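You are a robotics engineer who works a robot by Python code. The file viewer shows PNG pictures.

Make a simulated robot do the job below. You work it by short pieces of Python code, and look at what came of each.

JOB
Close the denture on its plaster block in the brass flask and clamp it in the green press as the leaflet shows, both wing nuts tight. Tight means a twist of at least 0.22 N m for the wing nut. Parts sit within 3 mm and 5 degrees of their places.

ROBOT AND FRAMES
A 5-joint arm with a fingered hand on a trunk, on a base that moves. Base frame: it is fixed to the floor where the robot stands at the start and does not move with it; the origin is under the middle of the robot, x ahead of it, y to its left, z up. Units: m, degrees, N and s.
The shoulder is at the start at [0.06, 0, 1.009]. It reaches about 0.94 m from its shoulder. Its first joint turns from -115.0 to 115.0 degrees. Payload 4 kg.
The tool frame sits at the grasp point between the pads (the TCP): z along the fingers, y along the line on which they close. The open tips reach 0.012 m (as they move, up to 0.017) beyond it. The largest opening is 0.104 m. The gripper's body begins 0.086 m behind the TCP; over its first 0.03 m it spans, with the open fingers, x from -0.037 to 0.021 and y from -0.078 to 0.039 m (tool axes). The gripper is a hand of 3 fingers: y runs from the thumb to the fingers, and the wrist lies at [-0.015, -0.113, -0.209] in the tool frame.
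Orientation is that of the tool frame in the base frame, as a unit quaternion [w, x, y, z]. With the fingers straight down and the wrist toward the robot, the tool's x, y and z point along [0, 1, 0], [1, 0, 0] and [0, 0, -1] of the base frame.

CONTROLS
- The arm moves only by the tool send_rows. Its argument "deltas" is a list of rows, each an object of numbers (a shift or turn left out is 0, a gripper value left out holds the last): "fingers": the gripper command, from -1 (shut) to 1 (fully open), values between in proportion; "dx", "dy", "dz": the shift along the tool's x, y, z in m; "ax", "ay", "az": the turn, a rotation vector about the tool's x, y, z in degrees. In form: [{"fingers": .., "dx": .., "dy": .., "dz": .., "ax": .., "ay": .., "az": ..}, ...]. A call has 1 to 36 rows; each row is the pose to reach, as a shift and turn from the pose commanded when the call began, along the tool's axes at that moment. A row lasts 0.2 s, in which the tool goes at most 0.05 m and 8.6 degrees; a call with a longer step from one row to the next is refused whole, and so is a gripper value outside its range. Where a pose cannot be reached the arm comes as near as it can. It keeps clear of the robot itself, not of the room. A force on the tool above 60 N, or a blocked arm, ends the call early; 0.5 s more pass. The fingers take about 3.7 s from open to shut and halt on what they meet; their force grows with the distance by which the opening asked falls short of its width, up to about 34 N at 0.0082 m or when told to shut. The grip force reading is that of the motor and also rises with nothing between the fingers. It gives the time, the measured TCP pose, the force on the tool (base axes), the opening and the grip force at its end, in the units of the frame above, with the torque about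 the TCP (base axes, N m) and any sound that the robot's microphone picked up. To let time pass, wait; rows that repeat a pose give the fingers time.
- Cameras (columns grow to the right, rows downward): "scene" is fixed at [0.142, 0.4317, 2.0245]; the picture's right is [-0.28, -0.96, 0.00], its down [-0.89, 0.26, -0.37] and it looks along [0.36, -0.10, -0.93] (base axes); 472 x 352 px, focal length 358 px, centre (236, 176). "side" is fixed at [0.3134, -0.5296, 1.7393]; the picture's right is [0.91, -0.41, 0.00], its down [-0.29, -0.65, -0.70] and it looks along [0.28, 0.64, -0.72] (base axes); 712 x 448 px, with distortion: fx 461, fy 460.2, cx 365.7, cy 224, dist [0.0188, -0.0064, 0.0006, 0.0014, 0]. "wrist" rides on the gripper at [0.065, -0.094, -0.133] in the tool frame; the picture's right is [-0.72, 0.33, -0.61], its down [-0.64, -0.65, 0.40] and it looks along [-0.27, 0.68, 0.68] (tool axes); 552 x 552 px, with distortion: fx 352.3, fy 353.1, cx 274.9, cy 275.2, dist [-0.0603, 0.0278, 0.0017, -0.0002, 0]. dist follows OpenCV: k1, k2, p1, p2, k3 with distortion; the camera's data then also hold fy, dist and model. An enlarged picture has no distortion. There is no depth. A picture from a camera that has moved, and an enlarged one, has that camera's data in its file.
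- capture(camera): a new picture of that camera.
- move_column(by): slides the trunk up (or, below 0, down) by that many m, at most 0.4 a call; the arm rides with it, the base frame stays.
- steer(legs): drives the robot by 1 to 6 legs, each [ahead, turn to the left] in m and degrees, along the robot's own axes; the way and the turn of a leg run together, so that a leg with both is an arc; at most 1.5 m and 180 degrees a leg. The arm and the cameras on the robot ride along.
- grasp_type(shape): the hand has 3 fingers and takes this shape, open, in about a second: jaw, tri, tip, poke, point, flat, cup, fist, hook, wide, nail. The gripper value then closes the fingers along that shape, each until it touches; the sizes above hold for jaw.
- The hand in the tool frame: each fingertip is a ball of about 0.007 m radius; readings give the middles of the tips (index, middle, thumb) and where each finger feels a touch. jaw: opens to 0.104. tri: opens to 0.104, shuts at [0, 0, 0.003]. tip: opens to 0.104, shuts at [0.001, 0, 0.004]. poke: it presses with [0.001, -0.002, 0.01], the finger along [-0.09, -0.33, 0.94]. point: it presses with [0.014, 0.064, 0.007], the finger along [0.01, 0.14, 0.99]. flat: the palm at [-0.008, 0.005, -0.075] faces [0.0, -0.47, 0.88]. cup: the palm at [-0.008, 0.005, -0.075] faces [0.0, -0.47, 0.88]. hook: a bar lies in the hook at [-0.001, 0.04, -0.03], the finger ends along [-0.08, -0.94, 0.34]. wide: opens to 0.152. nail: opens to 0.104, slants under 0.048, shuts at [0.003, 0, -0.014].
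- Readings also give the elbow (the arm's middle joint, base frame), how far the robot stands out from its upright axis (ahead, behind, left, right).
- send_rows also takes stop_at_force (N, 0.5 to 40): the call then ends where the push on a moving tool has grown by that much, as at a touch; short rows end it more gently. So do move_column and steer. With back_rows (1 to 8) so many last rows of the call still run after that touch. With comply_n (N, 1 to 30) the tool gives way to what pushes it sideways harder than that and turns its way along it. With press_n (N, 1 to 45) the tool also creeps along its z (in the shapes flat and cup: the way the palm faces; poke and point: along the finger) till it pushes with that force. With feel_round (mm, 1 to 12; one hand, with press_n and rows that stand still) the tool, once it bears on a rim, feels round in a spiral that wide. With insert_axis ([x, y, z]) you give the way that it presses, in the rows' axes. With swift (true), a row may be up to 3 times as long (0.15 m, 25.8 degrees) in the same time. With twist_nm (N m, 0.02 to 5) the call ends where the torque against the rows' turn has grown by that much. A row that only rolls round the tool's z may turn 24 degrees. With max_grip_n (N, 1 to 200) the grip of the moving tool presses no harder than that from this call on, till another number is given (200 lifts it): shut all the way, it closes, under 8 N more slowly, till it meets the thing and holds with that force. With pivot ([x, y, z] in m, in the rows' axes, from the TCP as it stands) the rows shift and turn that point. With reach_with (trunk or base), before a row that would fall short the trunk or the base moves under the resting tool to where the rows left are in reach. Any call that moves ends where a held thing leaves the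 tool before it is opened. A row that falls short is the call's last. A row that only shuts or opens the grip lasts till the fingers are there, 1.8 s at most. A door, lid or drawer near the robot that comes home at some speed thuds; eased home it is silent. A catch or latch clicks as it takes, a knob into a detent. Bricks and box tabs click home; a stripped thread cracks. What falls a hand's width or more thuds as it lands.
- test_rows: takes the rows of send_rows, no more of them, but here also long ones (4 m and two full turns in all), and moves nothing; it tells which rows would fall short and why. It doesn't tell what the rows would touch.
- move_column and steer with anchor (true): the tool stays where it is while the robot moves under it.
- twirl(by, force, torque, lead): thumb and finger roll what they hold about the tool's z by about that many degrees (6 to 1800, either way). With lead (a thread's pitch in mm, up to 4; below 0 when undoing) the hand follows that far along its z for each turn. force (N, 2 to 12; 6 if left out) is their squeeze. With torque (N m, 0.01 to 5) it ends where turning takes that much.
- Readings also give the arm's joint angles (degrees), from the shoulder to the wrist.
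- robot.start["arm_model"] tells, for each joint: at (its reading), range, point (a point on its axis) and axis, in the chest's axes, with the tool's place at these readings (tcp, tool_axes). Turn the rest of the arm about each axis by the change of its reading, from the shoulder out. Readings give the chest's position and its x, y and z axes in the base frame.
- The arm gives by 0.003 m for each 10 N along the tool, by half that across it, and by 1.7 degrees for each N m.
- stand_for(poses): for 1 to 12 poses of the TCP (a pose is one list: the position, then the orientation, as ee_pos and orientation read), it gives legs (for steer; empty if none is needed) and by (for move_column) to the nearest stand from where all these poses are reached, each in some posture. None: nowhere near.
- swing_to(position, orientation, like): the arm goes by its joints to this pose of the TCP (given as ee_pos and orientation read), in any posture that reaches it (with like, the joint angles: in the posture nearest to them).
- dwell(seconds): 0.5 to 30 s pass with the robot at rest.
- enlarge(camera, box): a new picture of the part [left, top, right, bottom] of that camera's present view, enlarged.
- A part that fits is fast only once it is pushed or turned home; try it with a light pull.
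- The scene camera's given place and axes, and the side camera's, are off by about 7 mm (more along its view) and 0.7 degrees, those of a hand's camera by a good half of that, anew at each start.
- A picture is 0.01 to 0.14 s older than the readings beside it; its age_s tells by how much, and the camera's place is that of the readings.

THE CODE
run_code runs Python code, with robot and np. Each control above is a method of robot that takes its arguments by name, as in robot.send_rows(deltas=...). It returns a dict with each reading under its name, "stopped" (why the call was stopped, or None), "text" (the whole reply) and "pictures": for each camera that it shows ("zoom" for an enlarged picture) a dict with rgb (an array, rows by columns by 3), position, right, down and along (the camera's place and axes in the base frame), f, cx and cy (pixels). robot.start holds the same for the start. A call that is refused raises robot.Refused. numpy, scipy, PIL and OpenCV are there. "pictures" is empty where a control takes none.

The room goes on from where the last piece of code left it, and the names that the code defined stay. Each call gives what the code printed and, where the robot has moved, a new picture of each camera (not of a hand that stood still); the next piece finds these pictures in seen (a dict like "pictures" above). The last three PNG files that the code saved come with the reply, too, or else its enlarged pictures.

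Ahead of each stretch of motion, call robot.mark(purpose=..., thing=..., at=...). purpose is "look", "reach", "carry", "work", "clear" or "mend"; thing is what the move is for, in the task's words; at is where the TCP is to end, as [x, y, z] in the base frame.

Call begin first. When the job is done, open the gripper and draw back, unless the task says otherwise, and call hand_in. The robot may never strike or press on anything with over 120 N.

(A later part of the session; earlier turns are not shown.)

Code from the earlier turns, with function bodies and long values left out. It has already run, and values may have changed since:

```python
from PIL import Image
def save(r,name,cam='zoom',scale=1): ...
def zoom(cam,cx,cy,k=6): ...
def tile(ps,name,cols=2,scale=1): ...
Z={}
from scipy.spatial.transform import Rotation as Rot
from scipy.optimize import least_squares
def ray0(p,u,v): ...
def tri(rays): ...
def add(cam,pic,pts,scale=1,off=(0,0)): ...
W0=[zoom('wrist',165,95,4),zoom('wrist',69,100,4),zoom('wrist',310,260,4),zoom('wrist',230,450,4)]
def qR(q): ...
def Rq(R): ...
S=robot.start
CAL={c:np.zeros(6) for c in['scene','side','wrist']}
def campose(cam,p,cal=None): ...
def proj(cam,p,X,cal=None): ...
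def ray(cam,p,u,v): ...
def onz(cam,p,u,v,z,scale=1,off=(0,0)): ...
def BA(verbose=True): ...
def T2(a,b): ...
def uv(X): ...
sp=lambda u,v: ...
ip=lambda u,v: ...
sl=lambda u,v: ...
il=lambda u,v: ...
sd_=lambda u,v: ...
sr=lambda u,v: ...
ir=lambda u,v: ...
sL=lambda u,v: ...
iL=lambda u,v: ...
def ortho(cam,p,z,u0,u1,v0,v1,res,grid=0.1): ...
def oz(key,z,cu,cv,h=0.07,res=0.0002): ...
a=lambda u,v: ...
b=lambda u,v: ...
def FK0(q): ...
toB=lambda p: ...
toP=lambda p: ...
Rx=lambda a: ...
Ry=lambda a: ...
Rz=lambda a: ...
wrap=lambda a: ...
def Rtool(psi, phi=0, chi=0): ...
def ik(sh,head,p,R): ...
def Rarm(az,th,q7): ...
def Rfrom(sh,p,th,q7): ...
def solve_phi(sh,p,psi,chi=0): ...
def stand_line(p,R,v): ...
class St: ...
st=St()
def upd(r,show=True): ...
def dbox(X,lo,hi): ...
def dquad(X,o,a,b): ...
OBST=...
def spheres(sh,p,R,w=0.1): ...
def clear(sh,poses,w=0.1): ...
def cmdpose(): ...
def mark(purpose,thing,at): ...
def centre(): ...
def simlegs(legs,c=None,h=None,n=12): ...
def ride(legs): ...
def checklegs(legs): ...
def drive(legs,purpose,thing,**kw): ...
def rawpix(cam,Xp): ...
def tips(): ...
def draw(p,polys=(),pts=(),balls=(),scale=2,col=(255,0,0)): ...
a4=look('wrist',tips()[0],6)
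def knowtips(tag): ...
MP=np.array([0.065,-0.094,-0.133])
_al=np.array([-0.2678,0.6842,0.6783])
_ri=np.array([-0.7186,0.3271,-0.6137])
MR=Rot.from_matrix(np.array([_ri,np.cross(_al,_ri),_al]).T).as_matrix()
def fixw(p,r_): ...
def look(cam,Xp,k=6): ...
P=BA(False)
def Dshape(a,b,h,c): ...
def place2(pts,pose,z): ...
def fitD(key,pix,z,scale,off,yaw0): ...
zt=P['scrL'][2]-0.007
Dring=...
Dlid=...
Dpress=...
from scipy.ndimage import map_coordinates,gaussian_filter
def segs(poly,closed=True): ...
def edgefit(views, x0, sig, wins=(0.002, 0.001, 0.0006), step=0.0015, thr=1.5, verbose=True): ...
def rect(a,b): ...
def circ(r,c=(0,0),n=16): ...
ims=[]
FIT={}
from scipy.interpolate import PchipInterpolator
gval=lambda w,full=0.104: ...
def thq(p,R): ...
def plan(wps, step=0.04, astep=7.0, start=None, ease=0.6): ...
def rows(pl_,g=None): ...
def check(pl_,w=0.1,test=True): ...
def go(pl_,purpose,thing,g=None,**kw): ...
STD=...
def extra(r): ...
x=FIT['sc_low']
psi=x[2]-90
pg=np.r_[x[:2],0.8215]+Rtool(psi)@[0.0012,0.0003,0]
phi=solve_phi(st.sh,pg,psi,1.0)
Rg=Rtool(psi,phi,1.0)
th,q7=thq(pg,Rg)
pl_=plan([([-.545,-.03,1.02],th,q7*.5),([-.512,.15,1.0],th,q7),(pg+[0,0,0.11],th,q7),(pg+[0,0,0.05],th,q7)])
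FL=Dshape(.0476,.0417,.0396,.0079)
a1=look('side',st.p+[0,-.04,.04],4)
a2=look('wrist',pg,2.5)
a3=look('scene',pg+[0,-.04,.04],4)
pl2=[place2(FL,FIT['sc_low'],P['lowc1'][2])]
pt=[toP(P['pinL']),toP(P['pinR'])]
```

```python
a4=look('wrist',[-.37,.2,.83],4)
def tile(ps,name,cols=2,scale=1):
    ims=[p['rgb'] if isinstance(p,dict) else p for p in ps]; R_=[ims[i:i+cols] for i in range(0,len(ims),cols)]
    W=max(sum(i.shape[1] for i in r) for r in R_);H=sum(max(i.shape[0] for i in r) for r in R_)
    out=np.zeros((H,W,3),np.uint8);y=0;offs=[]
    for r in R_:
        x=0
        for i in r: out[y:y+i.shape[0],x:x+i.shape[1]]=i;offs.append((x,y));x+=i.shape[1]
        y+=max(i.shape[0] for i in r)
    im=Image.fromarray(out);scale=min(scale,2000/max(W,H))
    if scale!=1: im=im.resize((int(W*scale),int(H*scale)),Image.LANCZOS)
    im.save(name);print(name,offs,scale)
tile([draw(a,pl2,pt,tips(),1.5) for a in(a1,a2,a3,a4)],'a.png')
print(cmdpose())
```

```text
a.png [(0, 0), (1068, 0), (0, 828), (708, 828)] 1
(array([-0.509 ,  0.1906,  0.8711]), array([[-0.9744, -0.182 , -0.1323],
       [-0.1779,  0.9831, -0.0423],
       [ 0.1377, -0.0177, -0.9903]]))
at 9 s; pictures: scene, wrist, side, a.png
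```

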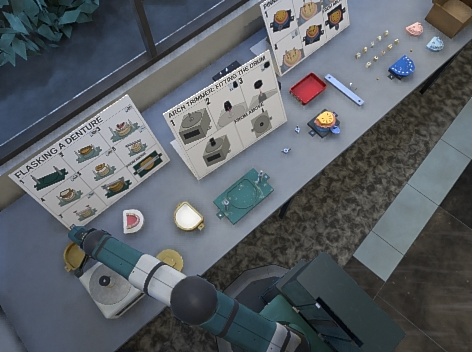

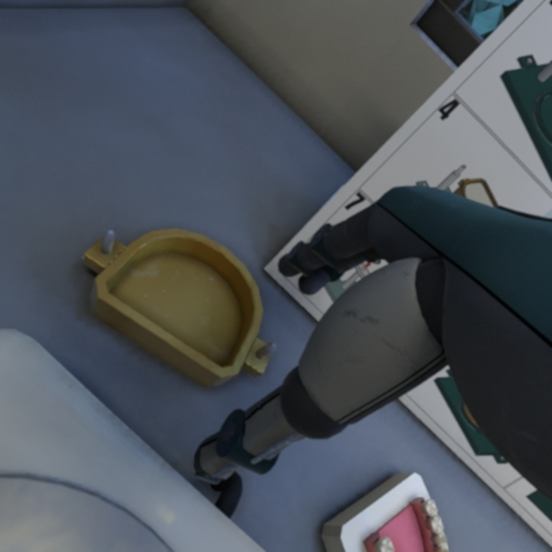

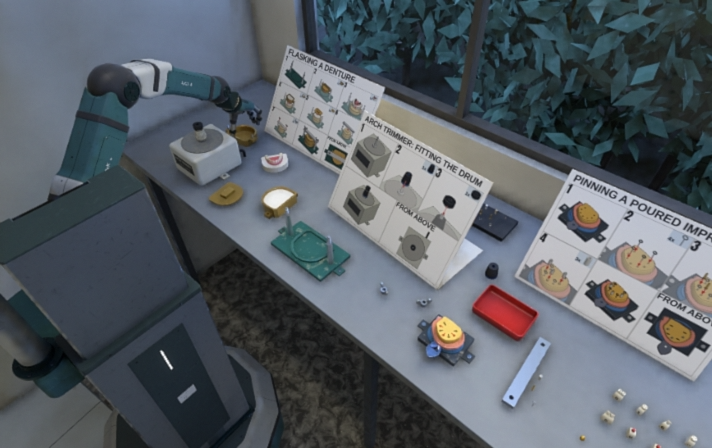

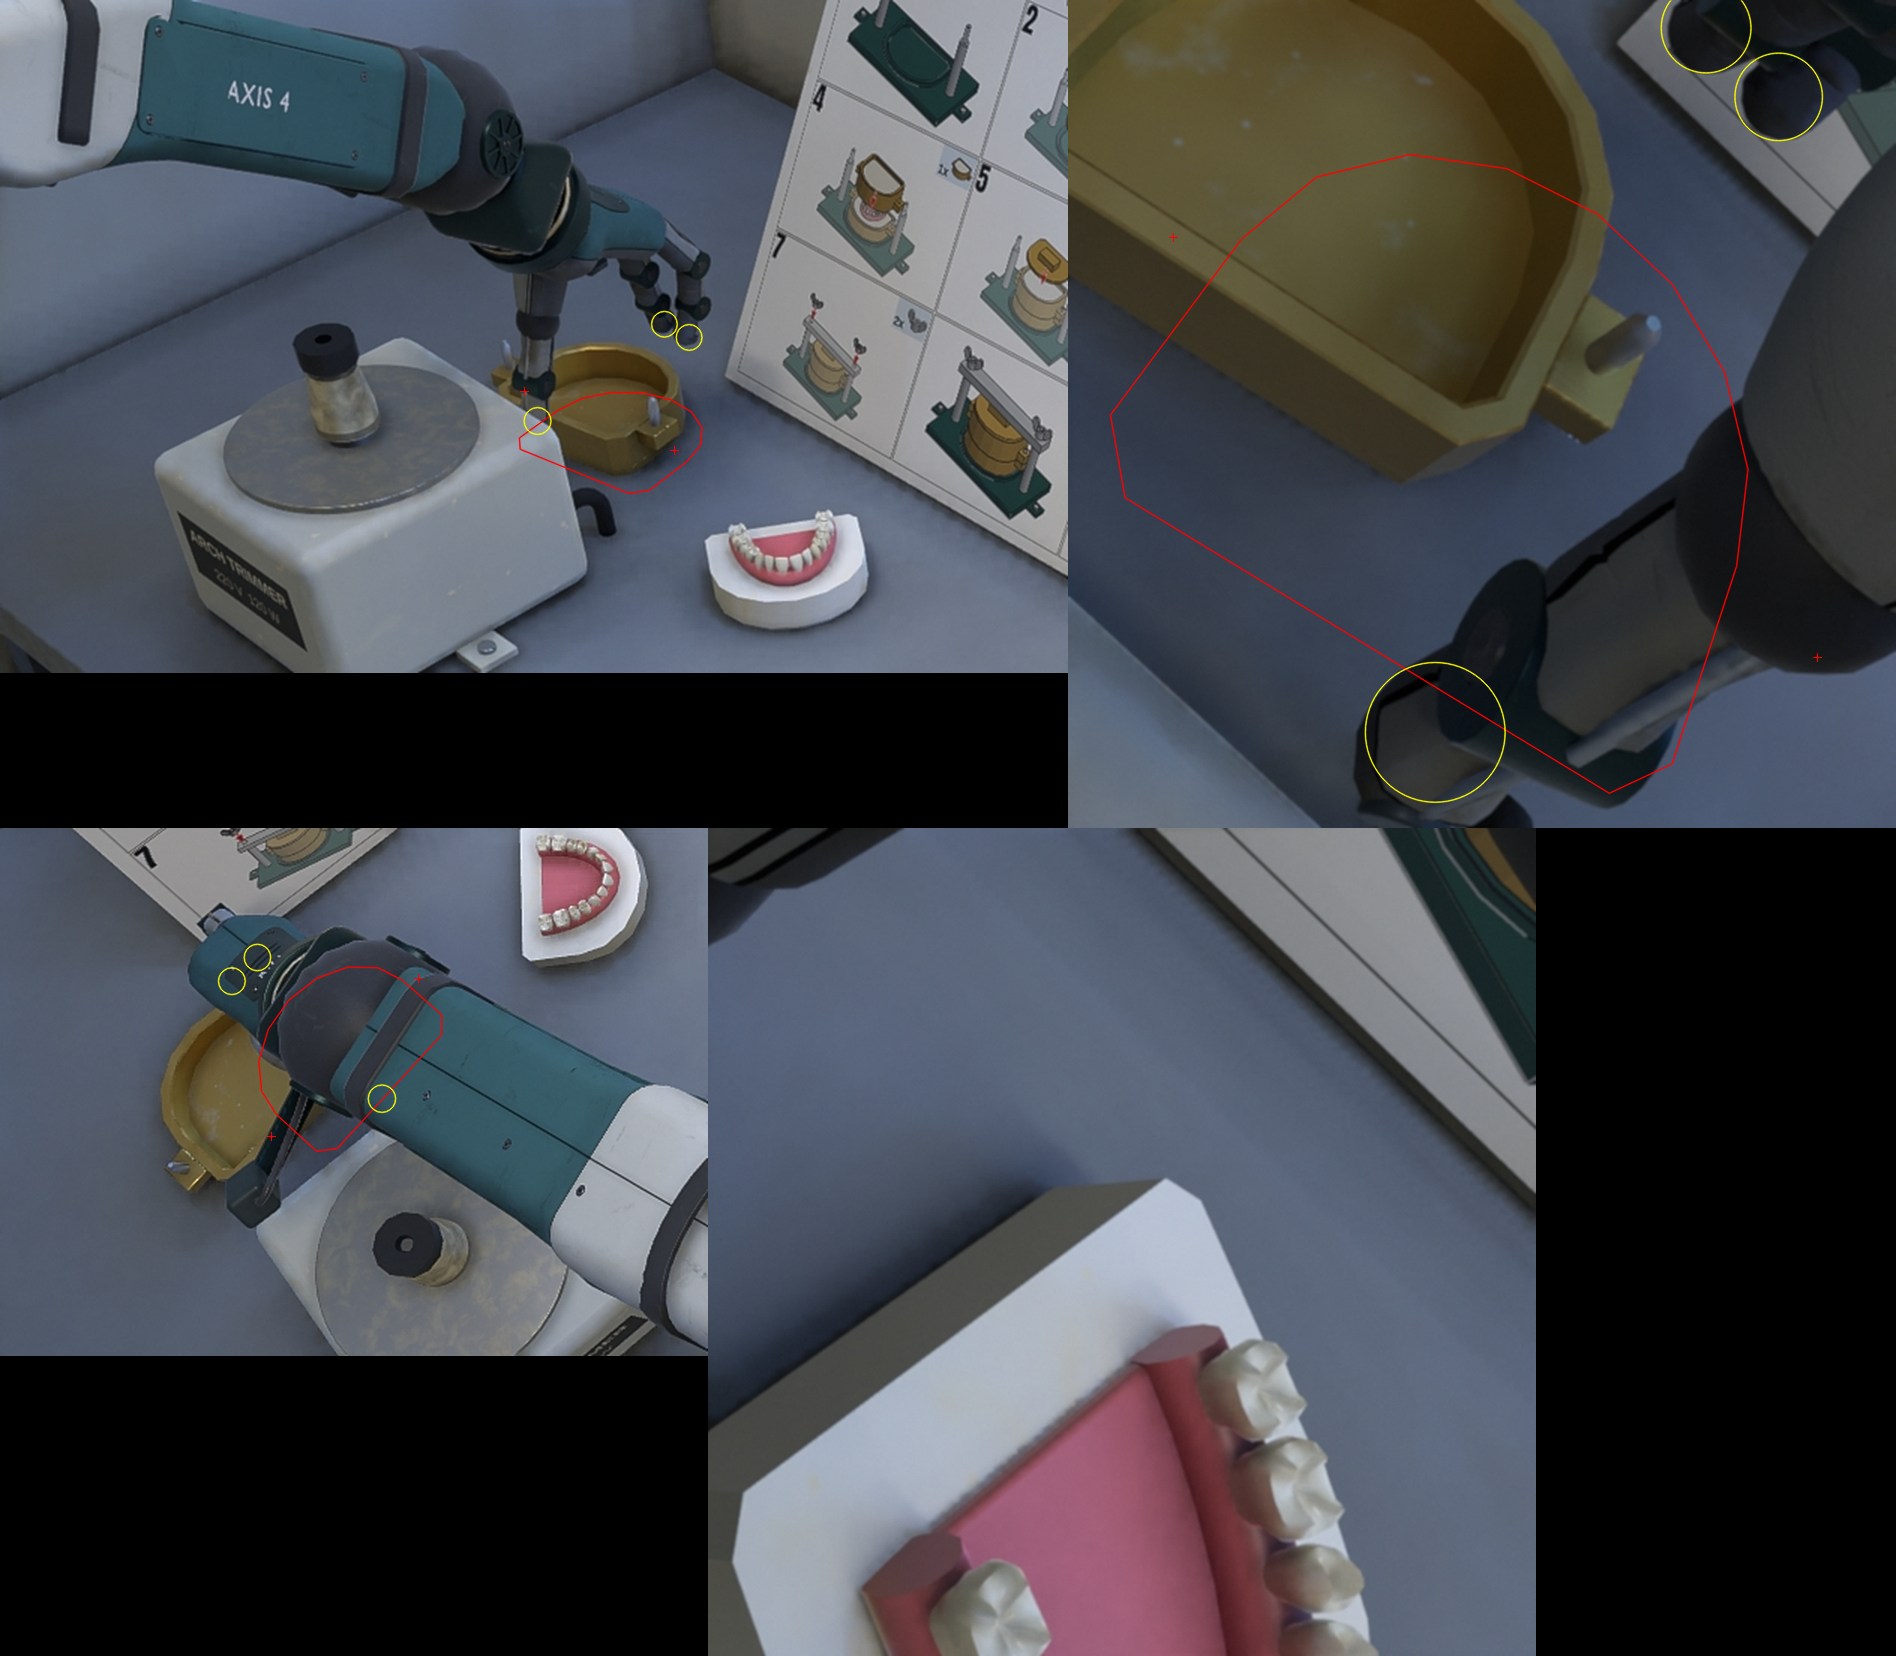

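```python
print(toP(tri([ray('wrist',a2,(1654-1068)/1.5,323/1.5),ray('side',a1,653/1.5,398/1.5)])[0]),toP(tri([ray('scene',a3,170/1.5,(1166-828)/1.5),ray('side',a1,505/1.5,341/1.5)])[0]))
for n,(u,v) in dict(d1=(1166,1178),d2=(1201,1200),d3=(744,1492),d4=(732,1561)).items(): print(n,toP(onz('wrist',a4,u,v,P[n][2],1.5,(472,552)))-toP(P[n]))
add('wrist',a4,dict(d1=(1166,1178),d2=(1201,1200),d3=(744,1492),d4=(732,1561)),1.5,(472,552))
knowtips('2'); add('side',a1,dict(idx2=(664,323),mid2=(689,336)),1.5)
P=BA(False);print(CAL,{n:toP(P[n]) for n in('postL','postR','d1','d3','drum','scrL')})
b1=look('wrist',[-.55,.205,.83],2.3);b2=look('side',[-.55,.205,.83],6);b3=look('scene',[-.55,.205,.83],6);b4=look('side',[-.28,.03,.82],4)
tile([draw(b1,scale=1.6),draw(b2,scale=1.5),draw(b3,scale=1.5),draw(b4,[place2(FL,FIT['sc_ring'],zt+.0315),place2(FL,FIT['sc_lid'],zt+.01)],scale=1.5)],'a.png')
```

```text
[-0.5001  0.2098  0.8444] [-0.609   0.1888  0.8443]
d1 [-0.0006 -0.0005  0.    ]
d2 [-0.0012 -0.0005  0.    ]
d3 [-0.0004  0.      0.    ]
d4 [-0.0005  0.0002  0.    ]
{'scene': array([-0.0024,  0.003 , -0.0045, -0.009 ,  0.0046,  0.0071]), 'side': array([-0.002 , -0.0048,  0.004 ,  0.0074,  0.0047, -0.0022]), 'wrist': array([-0.0005,  0.0023,  0.0003,  0.0013, -0.0041, -0.0033])} {'postL': array([-0.0816,  0.0019,  0.9111]), 'postR': array([0.0741, 0.002 , 0.9111]), 'd1': array([-0.3621,  0.2291,  0.8217]), 'd3': array([-0.4029,  0.1674,  0.8218]), 'drum': array([-0.5124,  0.0363,  0.9621]), 'scrL': array([-0.1135,  0.0018,  0.8074])}
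a.png [(0, 0), (883, 0), (0, 883), (708, 883)] 1
at 9 s; pictures: a.png
```

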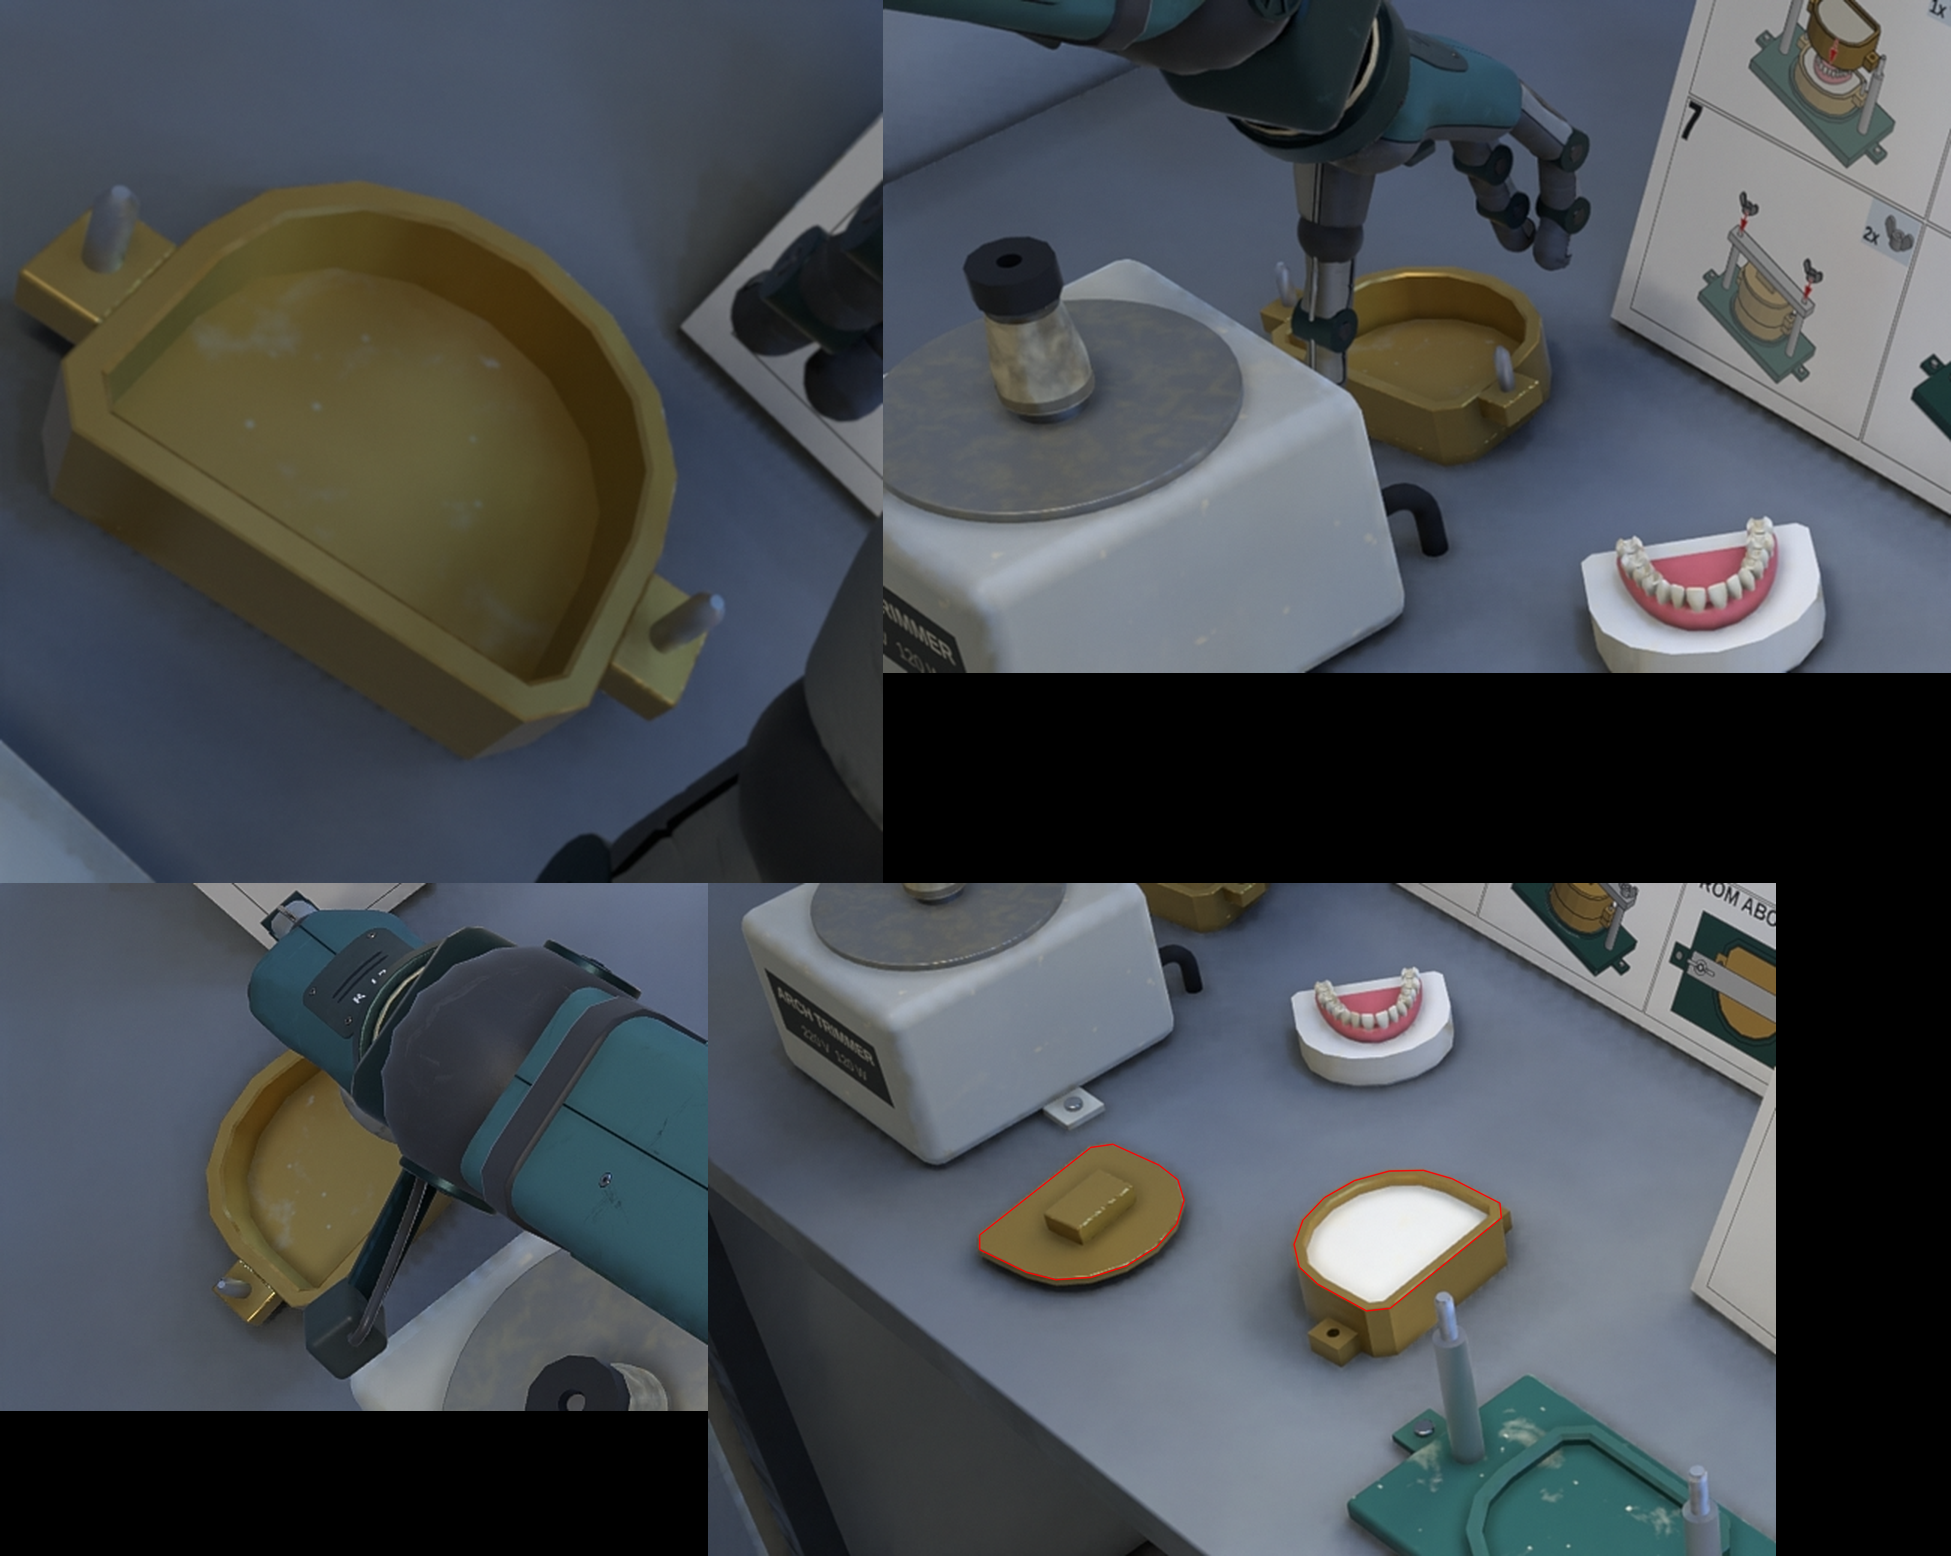

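```python
def TR(*obs):
    X,e=tri([ray(p['cam'],p,(u-off[0]+.5)/sc-.5,(v-off[1]+.5)/sc-.5) for p,u,v,sc,off in obs]); return toP(X),round(max(e)*2000,1)
cor=TR((b1,681,327,1.6,(0,0)),(b2,1612,317,1.5,(883,0)));print(cor)
c=cor[0];OBST['L1']=lambda X,c=c:dquad(X,c,c+[.42,0,0],c+[0,.15,.26])
f=lambda x:segs(place2(FL,x[:3],x[3]))
def vis_sc(X): return X[:,0]<-.57
xl=edgefit([(b1,f),(b3,f,vis_sc),(b2,f,lambda X:X[:,1]>.215)],[-.5571,.2135,190.8,.8255],[.005,.005,5,.002],wins=(.0015,.0008,.0005))
psi=xl[2]-90; pg=np.r_[xl[:2],xl[3]-.004]+Rtool(psi)@[0.0015,0.0003,0]
phi=solve_phi(st.sh,pg,psi,1.0);Rg=Rtool(psi,phi,1.0);th,q7=thq(pg,Rg);print(pg,phi,th,q7,clear(st.sh,[(pg,Rg)],.097))
print(pg+np.array(st.r['fingertips'])@Rg.T)
pl_=plan([(pg+[0.004,-0.002,0.045],th,q7),(pg+[0,0,0.022],th,q7),(pg,th,q7)],step=.014)
check(pl_,.097)
tile([draw(b,[place2(FL,xl,xl[3])],scale=1.2) for b in(b1,b2,b3)],'a.png')
```

```text
(array([-0.5345,  0.2835,  0.8064]), np.float64(0.5))
fit [ -0.5565   0.2123 190.6306   0.8269] n 294 med mm 0.15
[-0.558   0.2123  0.8229] 10.0465915256112 142.82819079568506 16.774223938946694 {'trim': (0.035, 'thumb'), 'drum': (0.048, 'fore'), 'L1': (0.021, 'fing')}
[[-0.5753  0.265   0.8193]
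 [-0.5585  0.2684  0.8157]
 [-0.5482  0.1571  0.8217]]
8 rows ok True qmin [67. 41. 73. 19. 14.] qmax [70. 50. 82. 23. 17.] {'trim': (0.016, 'thumb'), 'drum': (0.048, 'fore'), 'L1': (0.021, 'fing')}
every row is in reach
a.png [(0, 0), (662, 0), (0, 662)] 1
at 9 s; pictures: scene, wrist, side, a.png
```

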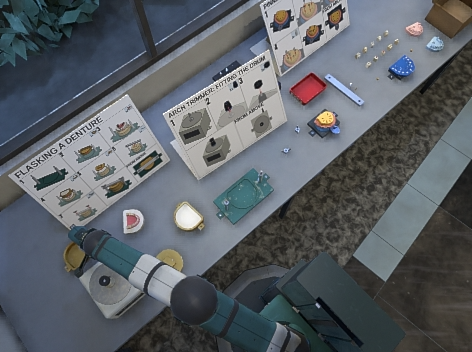

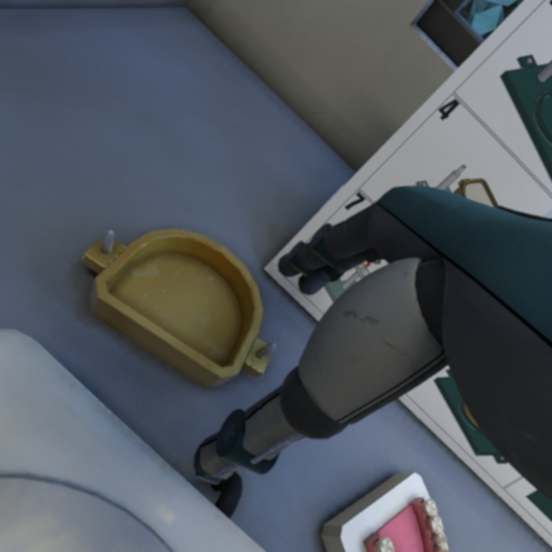

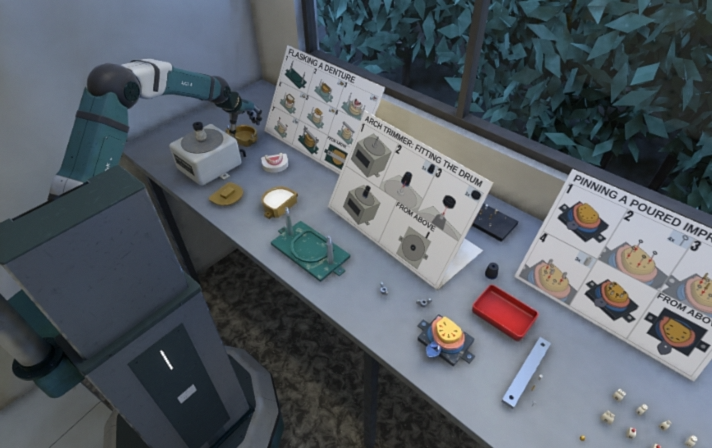

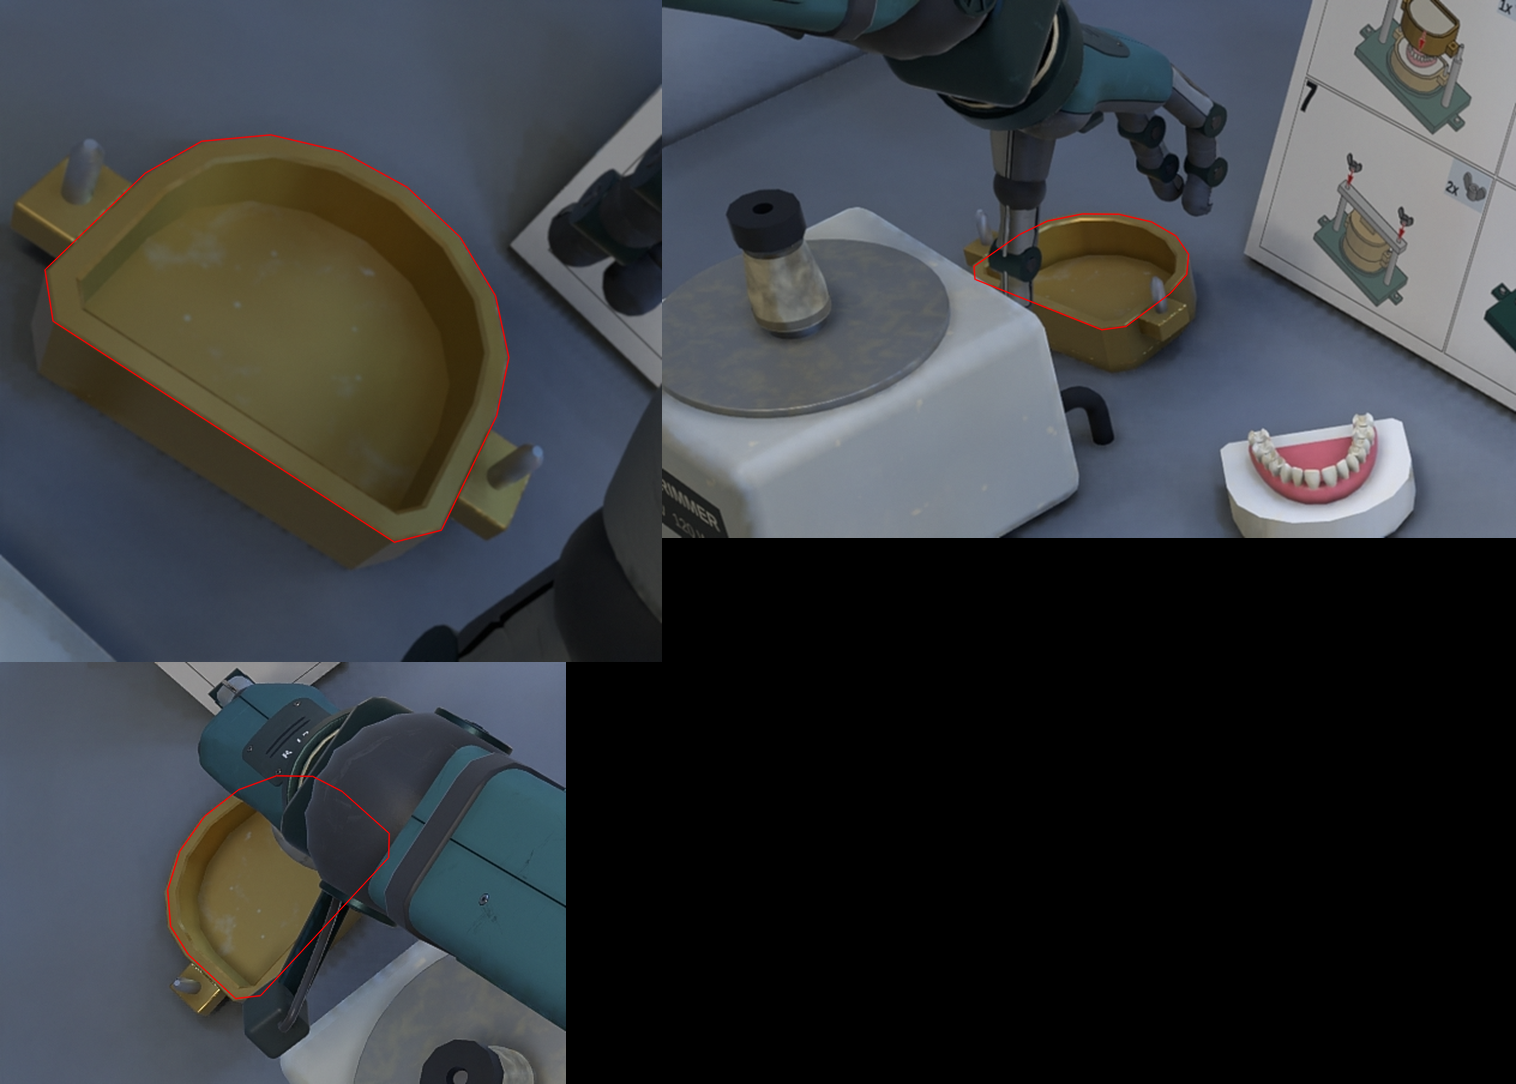

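```python
pg[2]=0.8222
phi=solve_phi(st.sh,pg,psi,0);Rg=Rtool(psi,phi,0);th,q7=thq(pg,Rg)
pl_=plan([(pg+[0.004,-0.002,0.043],th,q7),(pg+[0,0,0.022],th,q7),(pg,th,q7)],step=.014)
r=go(pl_,'reach','lower half of the brass flask')
b1=look('wrist',st.p,1.8)
xl2=edgefit([(b1,f,lambda X:X[:,0]<-.56)],xl,[.003,.003,3,.001],wins=(.0015,.0008))
if not r['stopped'] and np.linalg.norm(st.F)<4:
    r=upd(robot.send_rows(deltas=[dict(fingers=-1)],max_grip_n=28));extra(r)
b1=look('wrist',st.p,1.8);b2=look('side',st.p,6)
tile([draw(b,[place2(FL,xl,xl[3])],balls=tips(),scale=1.5) for b in(b1,b2)],'a.png')
```

```text
t 11.0 stop None p [-0.5586  0.2134  0.8227] F [-0.3  0.5  0. ] T [-0.05  0.02 -0.01] w 0.0951 0.0 q [67.2, 50.1, 0.0, 75.0, 0.0, 16.7, 16.8] sh [-0.245  -0.4335  1.01  ] head 181.1
   fingertips: [[0.0067, 0.055, 0.0039], [-0.0108, 0.0553, 0.0045], [0.0002, -0.0561, 0.0023]] | joints allow a turn about the tool's z of: [0.0, 0.0]
fit [ -0.5576   0.2128 190.9762   0.8279] n 95 med mm 0.08
t 12.5 stop None p [-0.5586  0.2134  0.8228] F [ 1.2 -0.7  0.4] T [-0.04 -0.01  0.05] w 0.0786 28.5 q [67.2, 50.0, 0.0, 75.0, 0.0, 16.7, 16.8] sh [-0.2449 -0.4338  1.0089] head 181.1
   mean force: [0.06, 0.27, -0.23] | fingertips: [[0.006, 0.0449, 0.0046], [-0.012, 0.0466, 0.0041], [-0.0002, -0.0444, 0.004]] | touch: [[0.005, 0.0416, 0.0037], [-0.0112, 0.0413, 0.0041], [0.0, -0.0386, 0.0042]] | joints allow a turn about the tool's z of: [0.0, 0.0]
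a.png [(0, 0), (828, 0)] 1
at 13 s; pictures: scene, wrist, side, a.png
```

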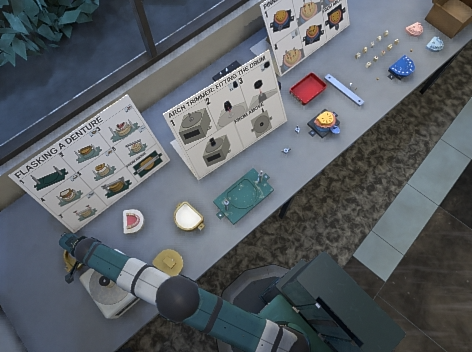

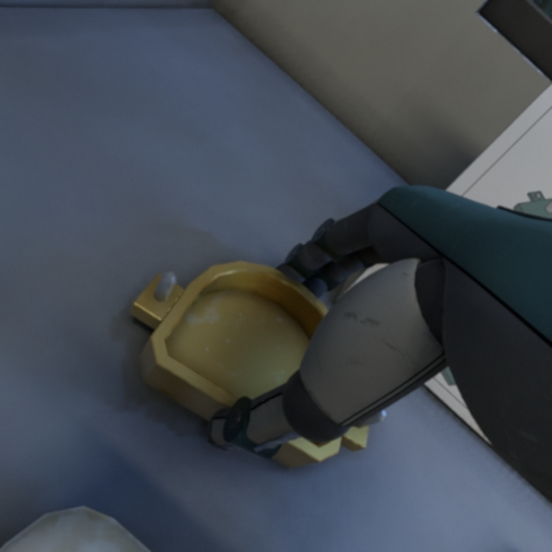

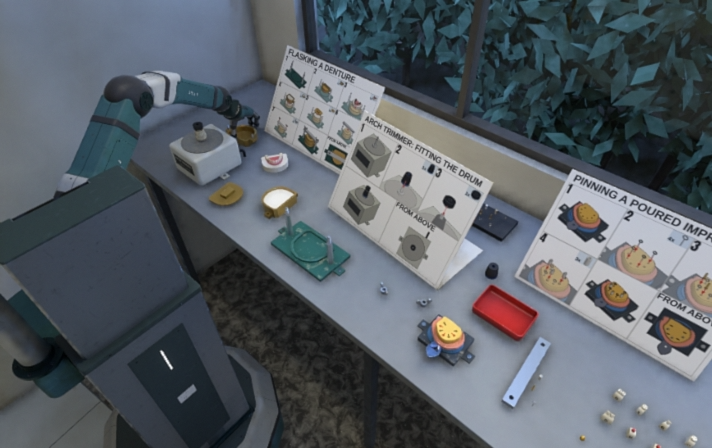

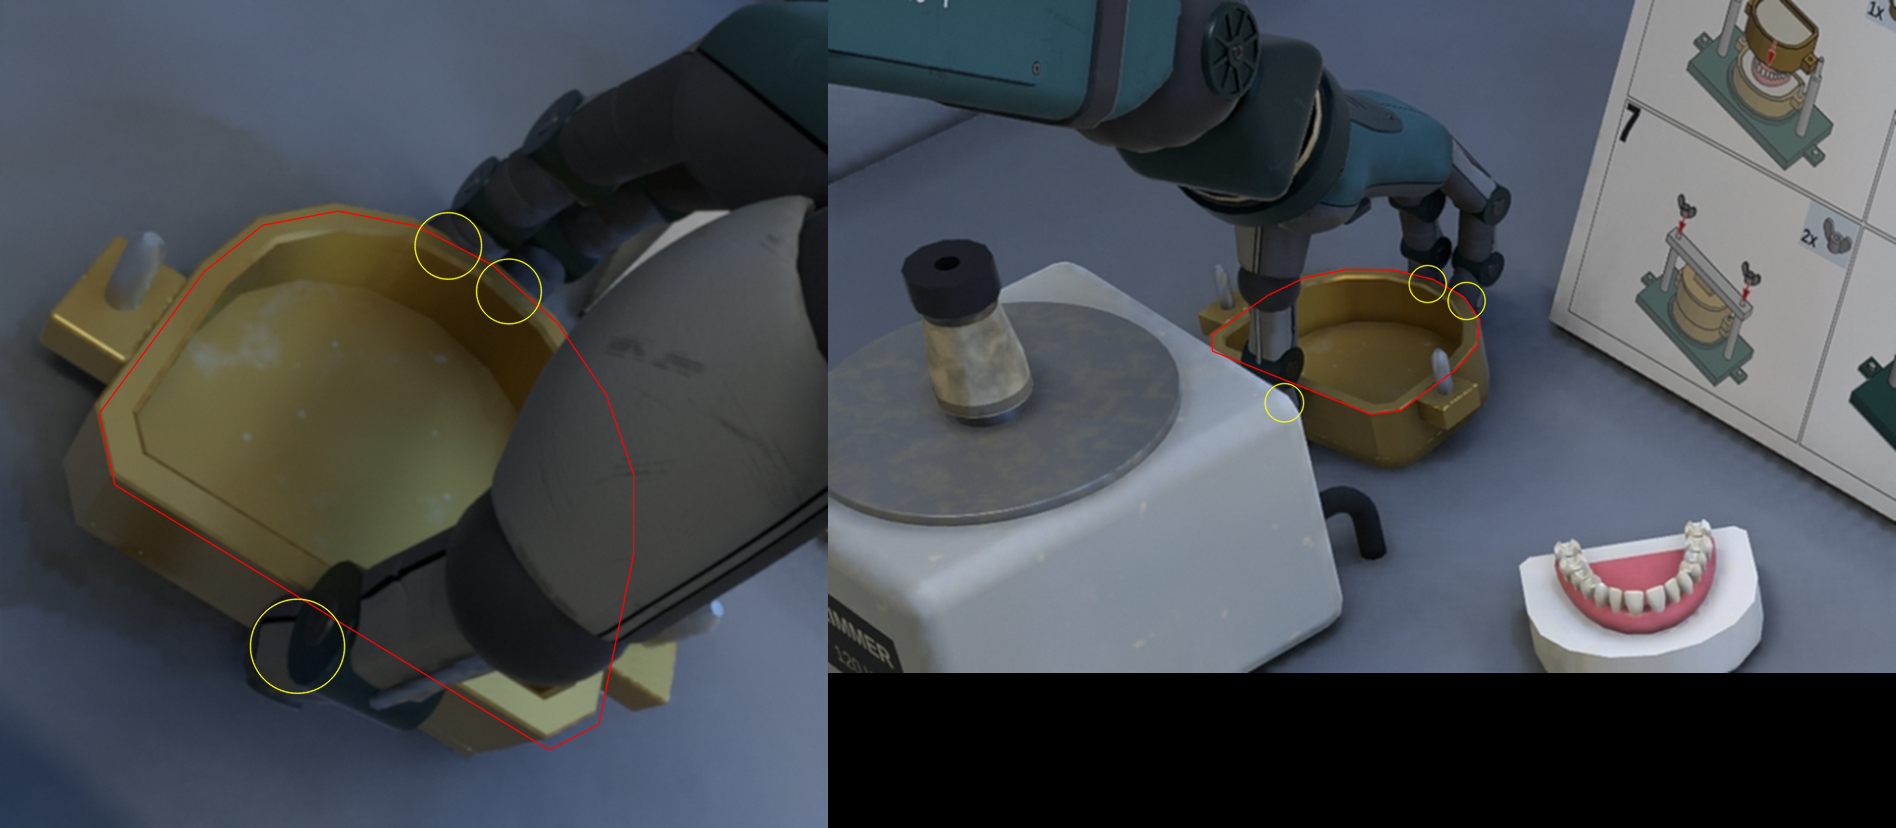

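```python
def pose6(x): return np.array(x[:3]),Rot.from_rotvec([x[3],x[4],0],degrees=True).as_matrix()@Rz(x[5])
def to6(p,R):
    z=R[:,2];ax=np.cross([0,0,1],z);rv=ax/max(np.linalg.norm(ax),1e-9)*np.degrees(np.arccos(np.clip(z[2],-1,1)))
    M=Rot.from_rotvec(rv,degrees=True).as_matrix().T@R; return np.r_[p,rv[:2],np.degrees(np.arctan2(M[1,0],M[0,0]))]
def tf(pts,x,z=0):
    pts=np.atleast_2d(pts)
    if pts.shape[1]==2: pts=np.c_[pts,np.full(len(pts),z)]
    p,R=pose6(x);return p+pts@R.T
def inhand(x): p,R=pose6(x); return st.R.T@(p-st.p),st.R.T@R
def fromhand(h,p=None,R=None):
    p=st.p if p is None else p;R=st.R if R is None else R; return to6(p+R@h[0],R@h[1])
def unhidden(pic,w=None,grow=0.003):
    s=spheres(st.sh,st.p,st.R,w or st.r['width']);Cs=np.array([i[1] for i in s if i[0]!='cam' or pic['cam']!='wrist']);rs=np.array([i[2] for i in s if i[0]!='cam' or pic['cam']!='wrist'])+grow;o=toP(campose(pic['cam'],pic)[0])
    def keep(X):
        d=o-X;L=np.linalg.norm(d,axis=1);d/=L[:,None];t=((Cs[None]-X[:,None])*d[:,None]).sum(-1)
        dist=np.linalg.norm(X[:,None]+t[...,None]*d[:,None]-Cs[None],axis=-1)
        return ~((dist<rs)&(t>0)&(t<L[:,None])).any(1)
    return keep
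fl6=lambda x:segs(tf(FL,x))
x6=edgefit([(b1,fl6,unhidden(b1))],[*xl2[:2],xl2[3],0,0,191.5],[.003,.003,.001,.1,.1,3],wins=(.0015,.0008,.0005));hL=inhand(x6);print(hL)
th,q7=thq(*cmdpose())
pl_=plan([(st.p+[0,-.002,.03],th,q7),(st.p+[.012,-.012,.10],th,q7)],step=.025,ease=.4)
if check(pl_,.08): go(pl_,'carry','lower half of the brass flask')
b1=look('wrist',st.p,1.8);b2=look('side',st.p,6)
print(fromhand(hL))
x6=edgefit([(b1,fl6,unhidden(b1)),(b2,fl6,unhidden(b2))],fromhand(hL),[.003,.003,.003,5,5,3],wins=(.002,.001,.0006))
tile([draw(b,[tf(FL,x6)],balls=tips(),scale=1.5) for b in(b1,b2)],'a.png')
```

```text
fit [ -0.5577   0.2129   0.8277  -0.0125   0.0487 191.0192] n 99 med mm 0.07
(array([ 0.    , -0.0006, -0.0049]), array([[ 0.9843, -0.0059,  0.1764],
       [-0.006 , -1.    ,  0.    ],
       [ 0.1764, -0.0011, -0.9843]]))
6 rows ok True qmin [67. 40. 75. 18. 17.] qmax [68. 49. 76. 26. 17.] {'trim': (0.037, 'thumb'), 'drum': (0.048, 'wrist'), 'L1': (0.029, 'fing')}
every row is in reach
t 14.1 stop None p [-0.5447  0.2035  0.9217] F [ 0.  -0.4 -6.3] T [ 0.04 -0.01 -0.03] w 0.078 27.7 q [67.8, 39.5, 0.0, 76.5, 0.0, 25.6, 16.7] sh [-0.244  -0.4325  1.0081] head 181.1
   fingertips: [[0.006, 0.0449, 0.0046], [-0.012, 0.0453, 0.0045], [-0.0002, -0.0444, 0.004]] | touch: [[0.0053, 0.0412, 0.0043], [-0.0107, 0.0418, 0.004], [0.0001, -0.0401, 0.0038]] | joints allow a turn about the tool's z of: [0.0, 0.0]
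[  -0.5437    0.203     0.9266    0.0811    0.0152 -169.76  ]
fit [  -0.544     0.2026    0.9256   -0.1119    0.1083 -170.8341] n 204 med mm 0.22
a.png [(0, 0), (828, 0)] 1
at 14 s; pictures: scene, wrist, side, a.png
```

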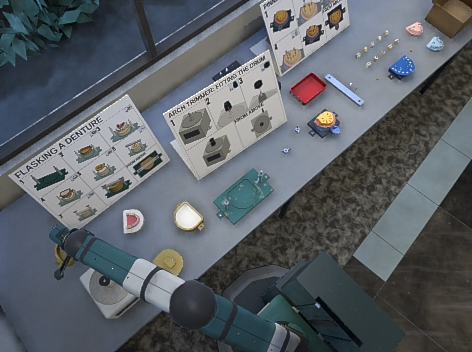

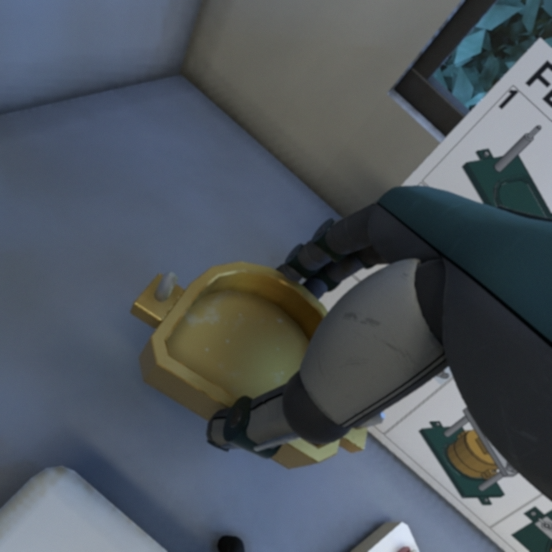

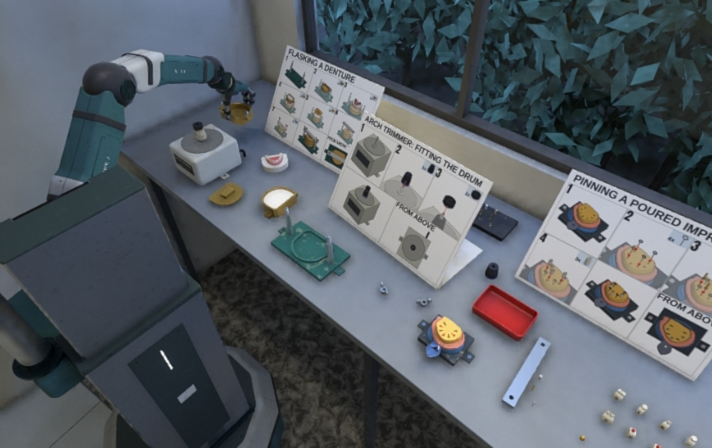

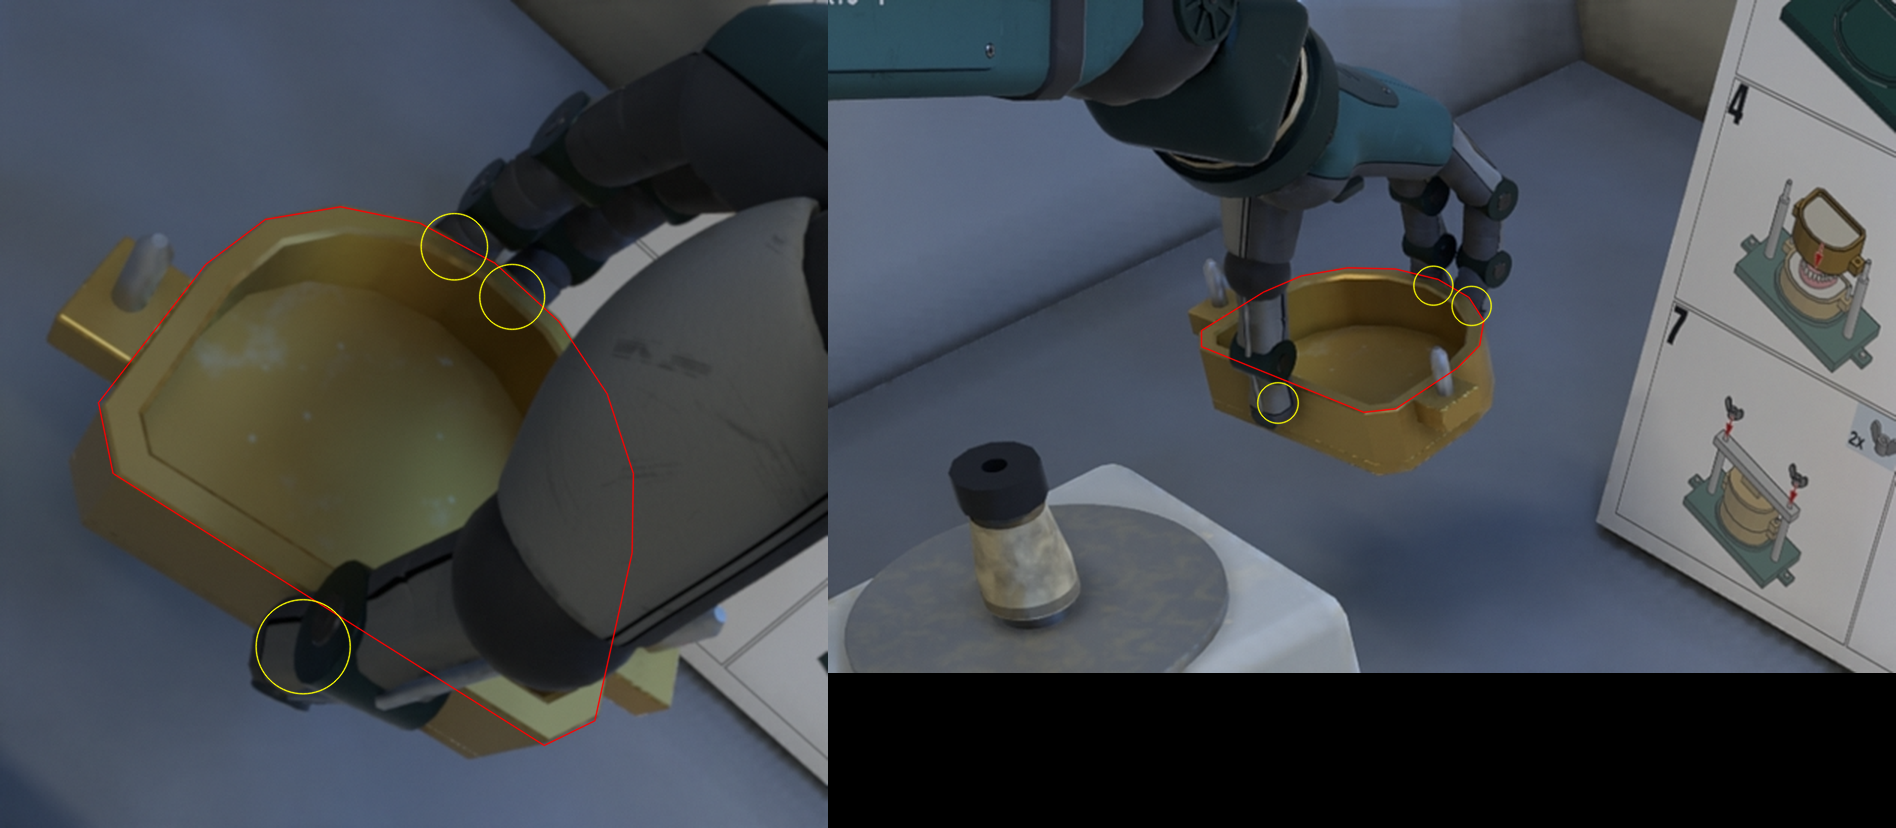

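```python
PC=np.array([-0.0037,0.0018])
def toolfor(h,x6t): p,R=pose6(x6t); Rt=R@h[1].T; return p-Rt@h[0],Rt
pt_,Rt=toolfor(hL,[*PC,0.965,0,0,0]); sB=stand_line(pt_,Rt,-0.428);print(sB)
k=ik(np.r_[sB,1.009],st.head,pt_,Rt);print(k['q'],k['th'])
ph=pt_-np.r_[sB-st.sh[:2],0];print(ph)
thB,q7B=k['th'],k['q'][4]
pl_=plan([([-.47,.165,.97],th+8,q7-20),([-.38,.08,.985],180,-75),(ph,thB,q7B)],astep=7.2,ease=.5)
if check(pl_,.08): go(pl_,'carry','lower half of the brass flask')
b1=look('wrist',st.p,1.8);b2=look('side',st.p,6);b3=look('scene',st.p,6)
print(fromhand(hL))
x6=edgefit([(b,fl6,unhidden(b)) for b in(b1,b2,b3)],fromhand(hL),[.003,.003,.003,5,5,3],wins=(.002,.001,.0006))
tile([draw(b,[tf(FL,x6)],balls=tips(),scale=1.5) for b in(b1,b2,b3)],'a.png')
```

```text
[ 0.0698 -0.428 ]
[  78.2629   33.2886   80.4977  104.3867 -163.4171] 218.17302412617312
[-0.3166 -0.0033  0.9601]
28 rows ok True qmin [  68.   30.   76.   28. -163.] qmax [ 78.  37.  80. 105.  13.] {'trim': (0.04, 'thumb'), 'drum': (0.048, 'fing')}
every row is in reach
t 20.0 stop None p [-0.3171 -0.0034  0.9598] F [ 0.4 -0.4 -6.9] T [-0.02 -0.02 -0.03] w 0.077 28.0 q [78.4, 33.5, 0.0, 80.3, 0.0, 104.7, -163.4] sh [-0.2456 -0.4328  1.0088] head 181.1
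   fingertips: [[0.0067, 0.0461, 0.0038], [-0.0115, 0.0449, 0.0037], [0.0011, -0.0436, 0.0044]] | touch: [[0.0045, 0.0421, 0.0042], [-0.0096, 0.0412, 0.0045], [0.001, -0.0393, 0.004]] | joints allow a turn about the tool's z of: [0.0, 0.0]
[-0.318  -0.0028  0.9647 -0.1791 -0.0818 -0.1893]
fit [-0.3174 -0.0042  0.9632 -0.0885 -0.4124 -0.8437] n 273 med mm 0.12
a.png [(0, 0), (828, 0), (0, 828)] 1
at 20 s; pictures: scene, wrist, side, a.png
```

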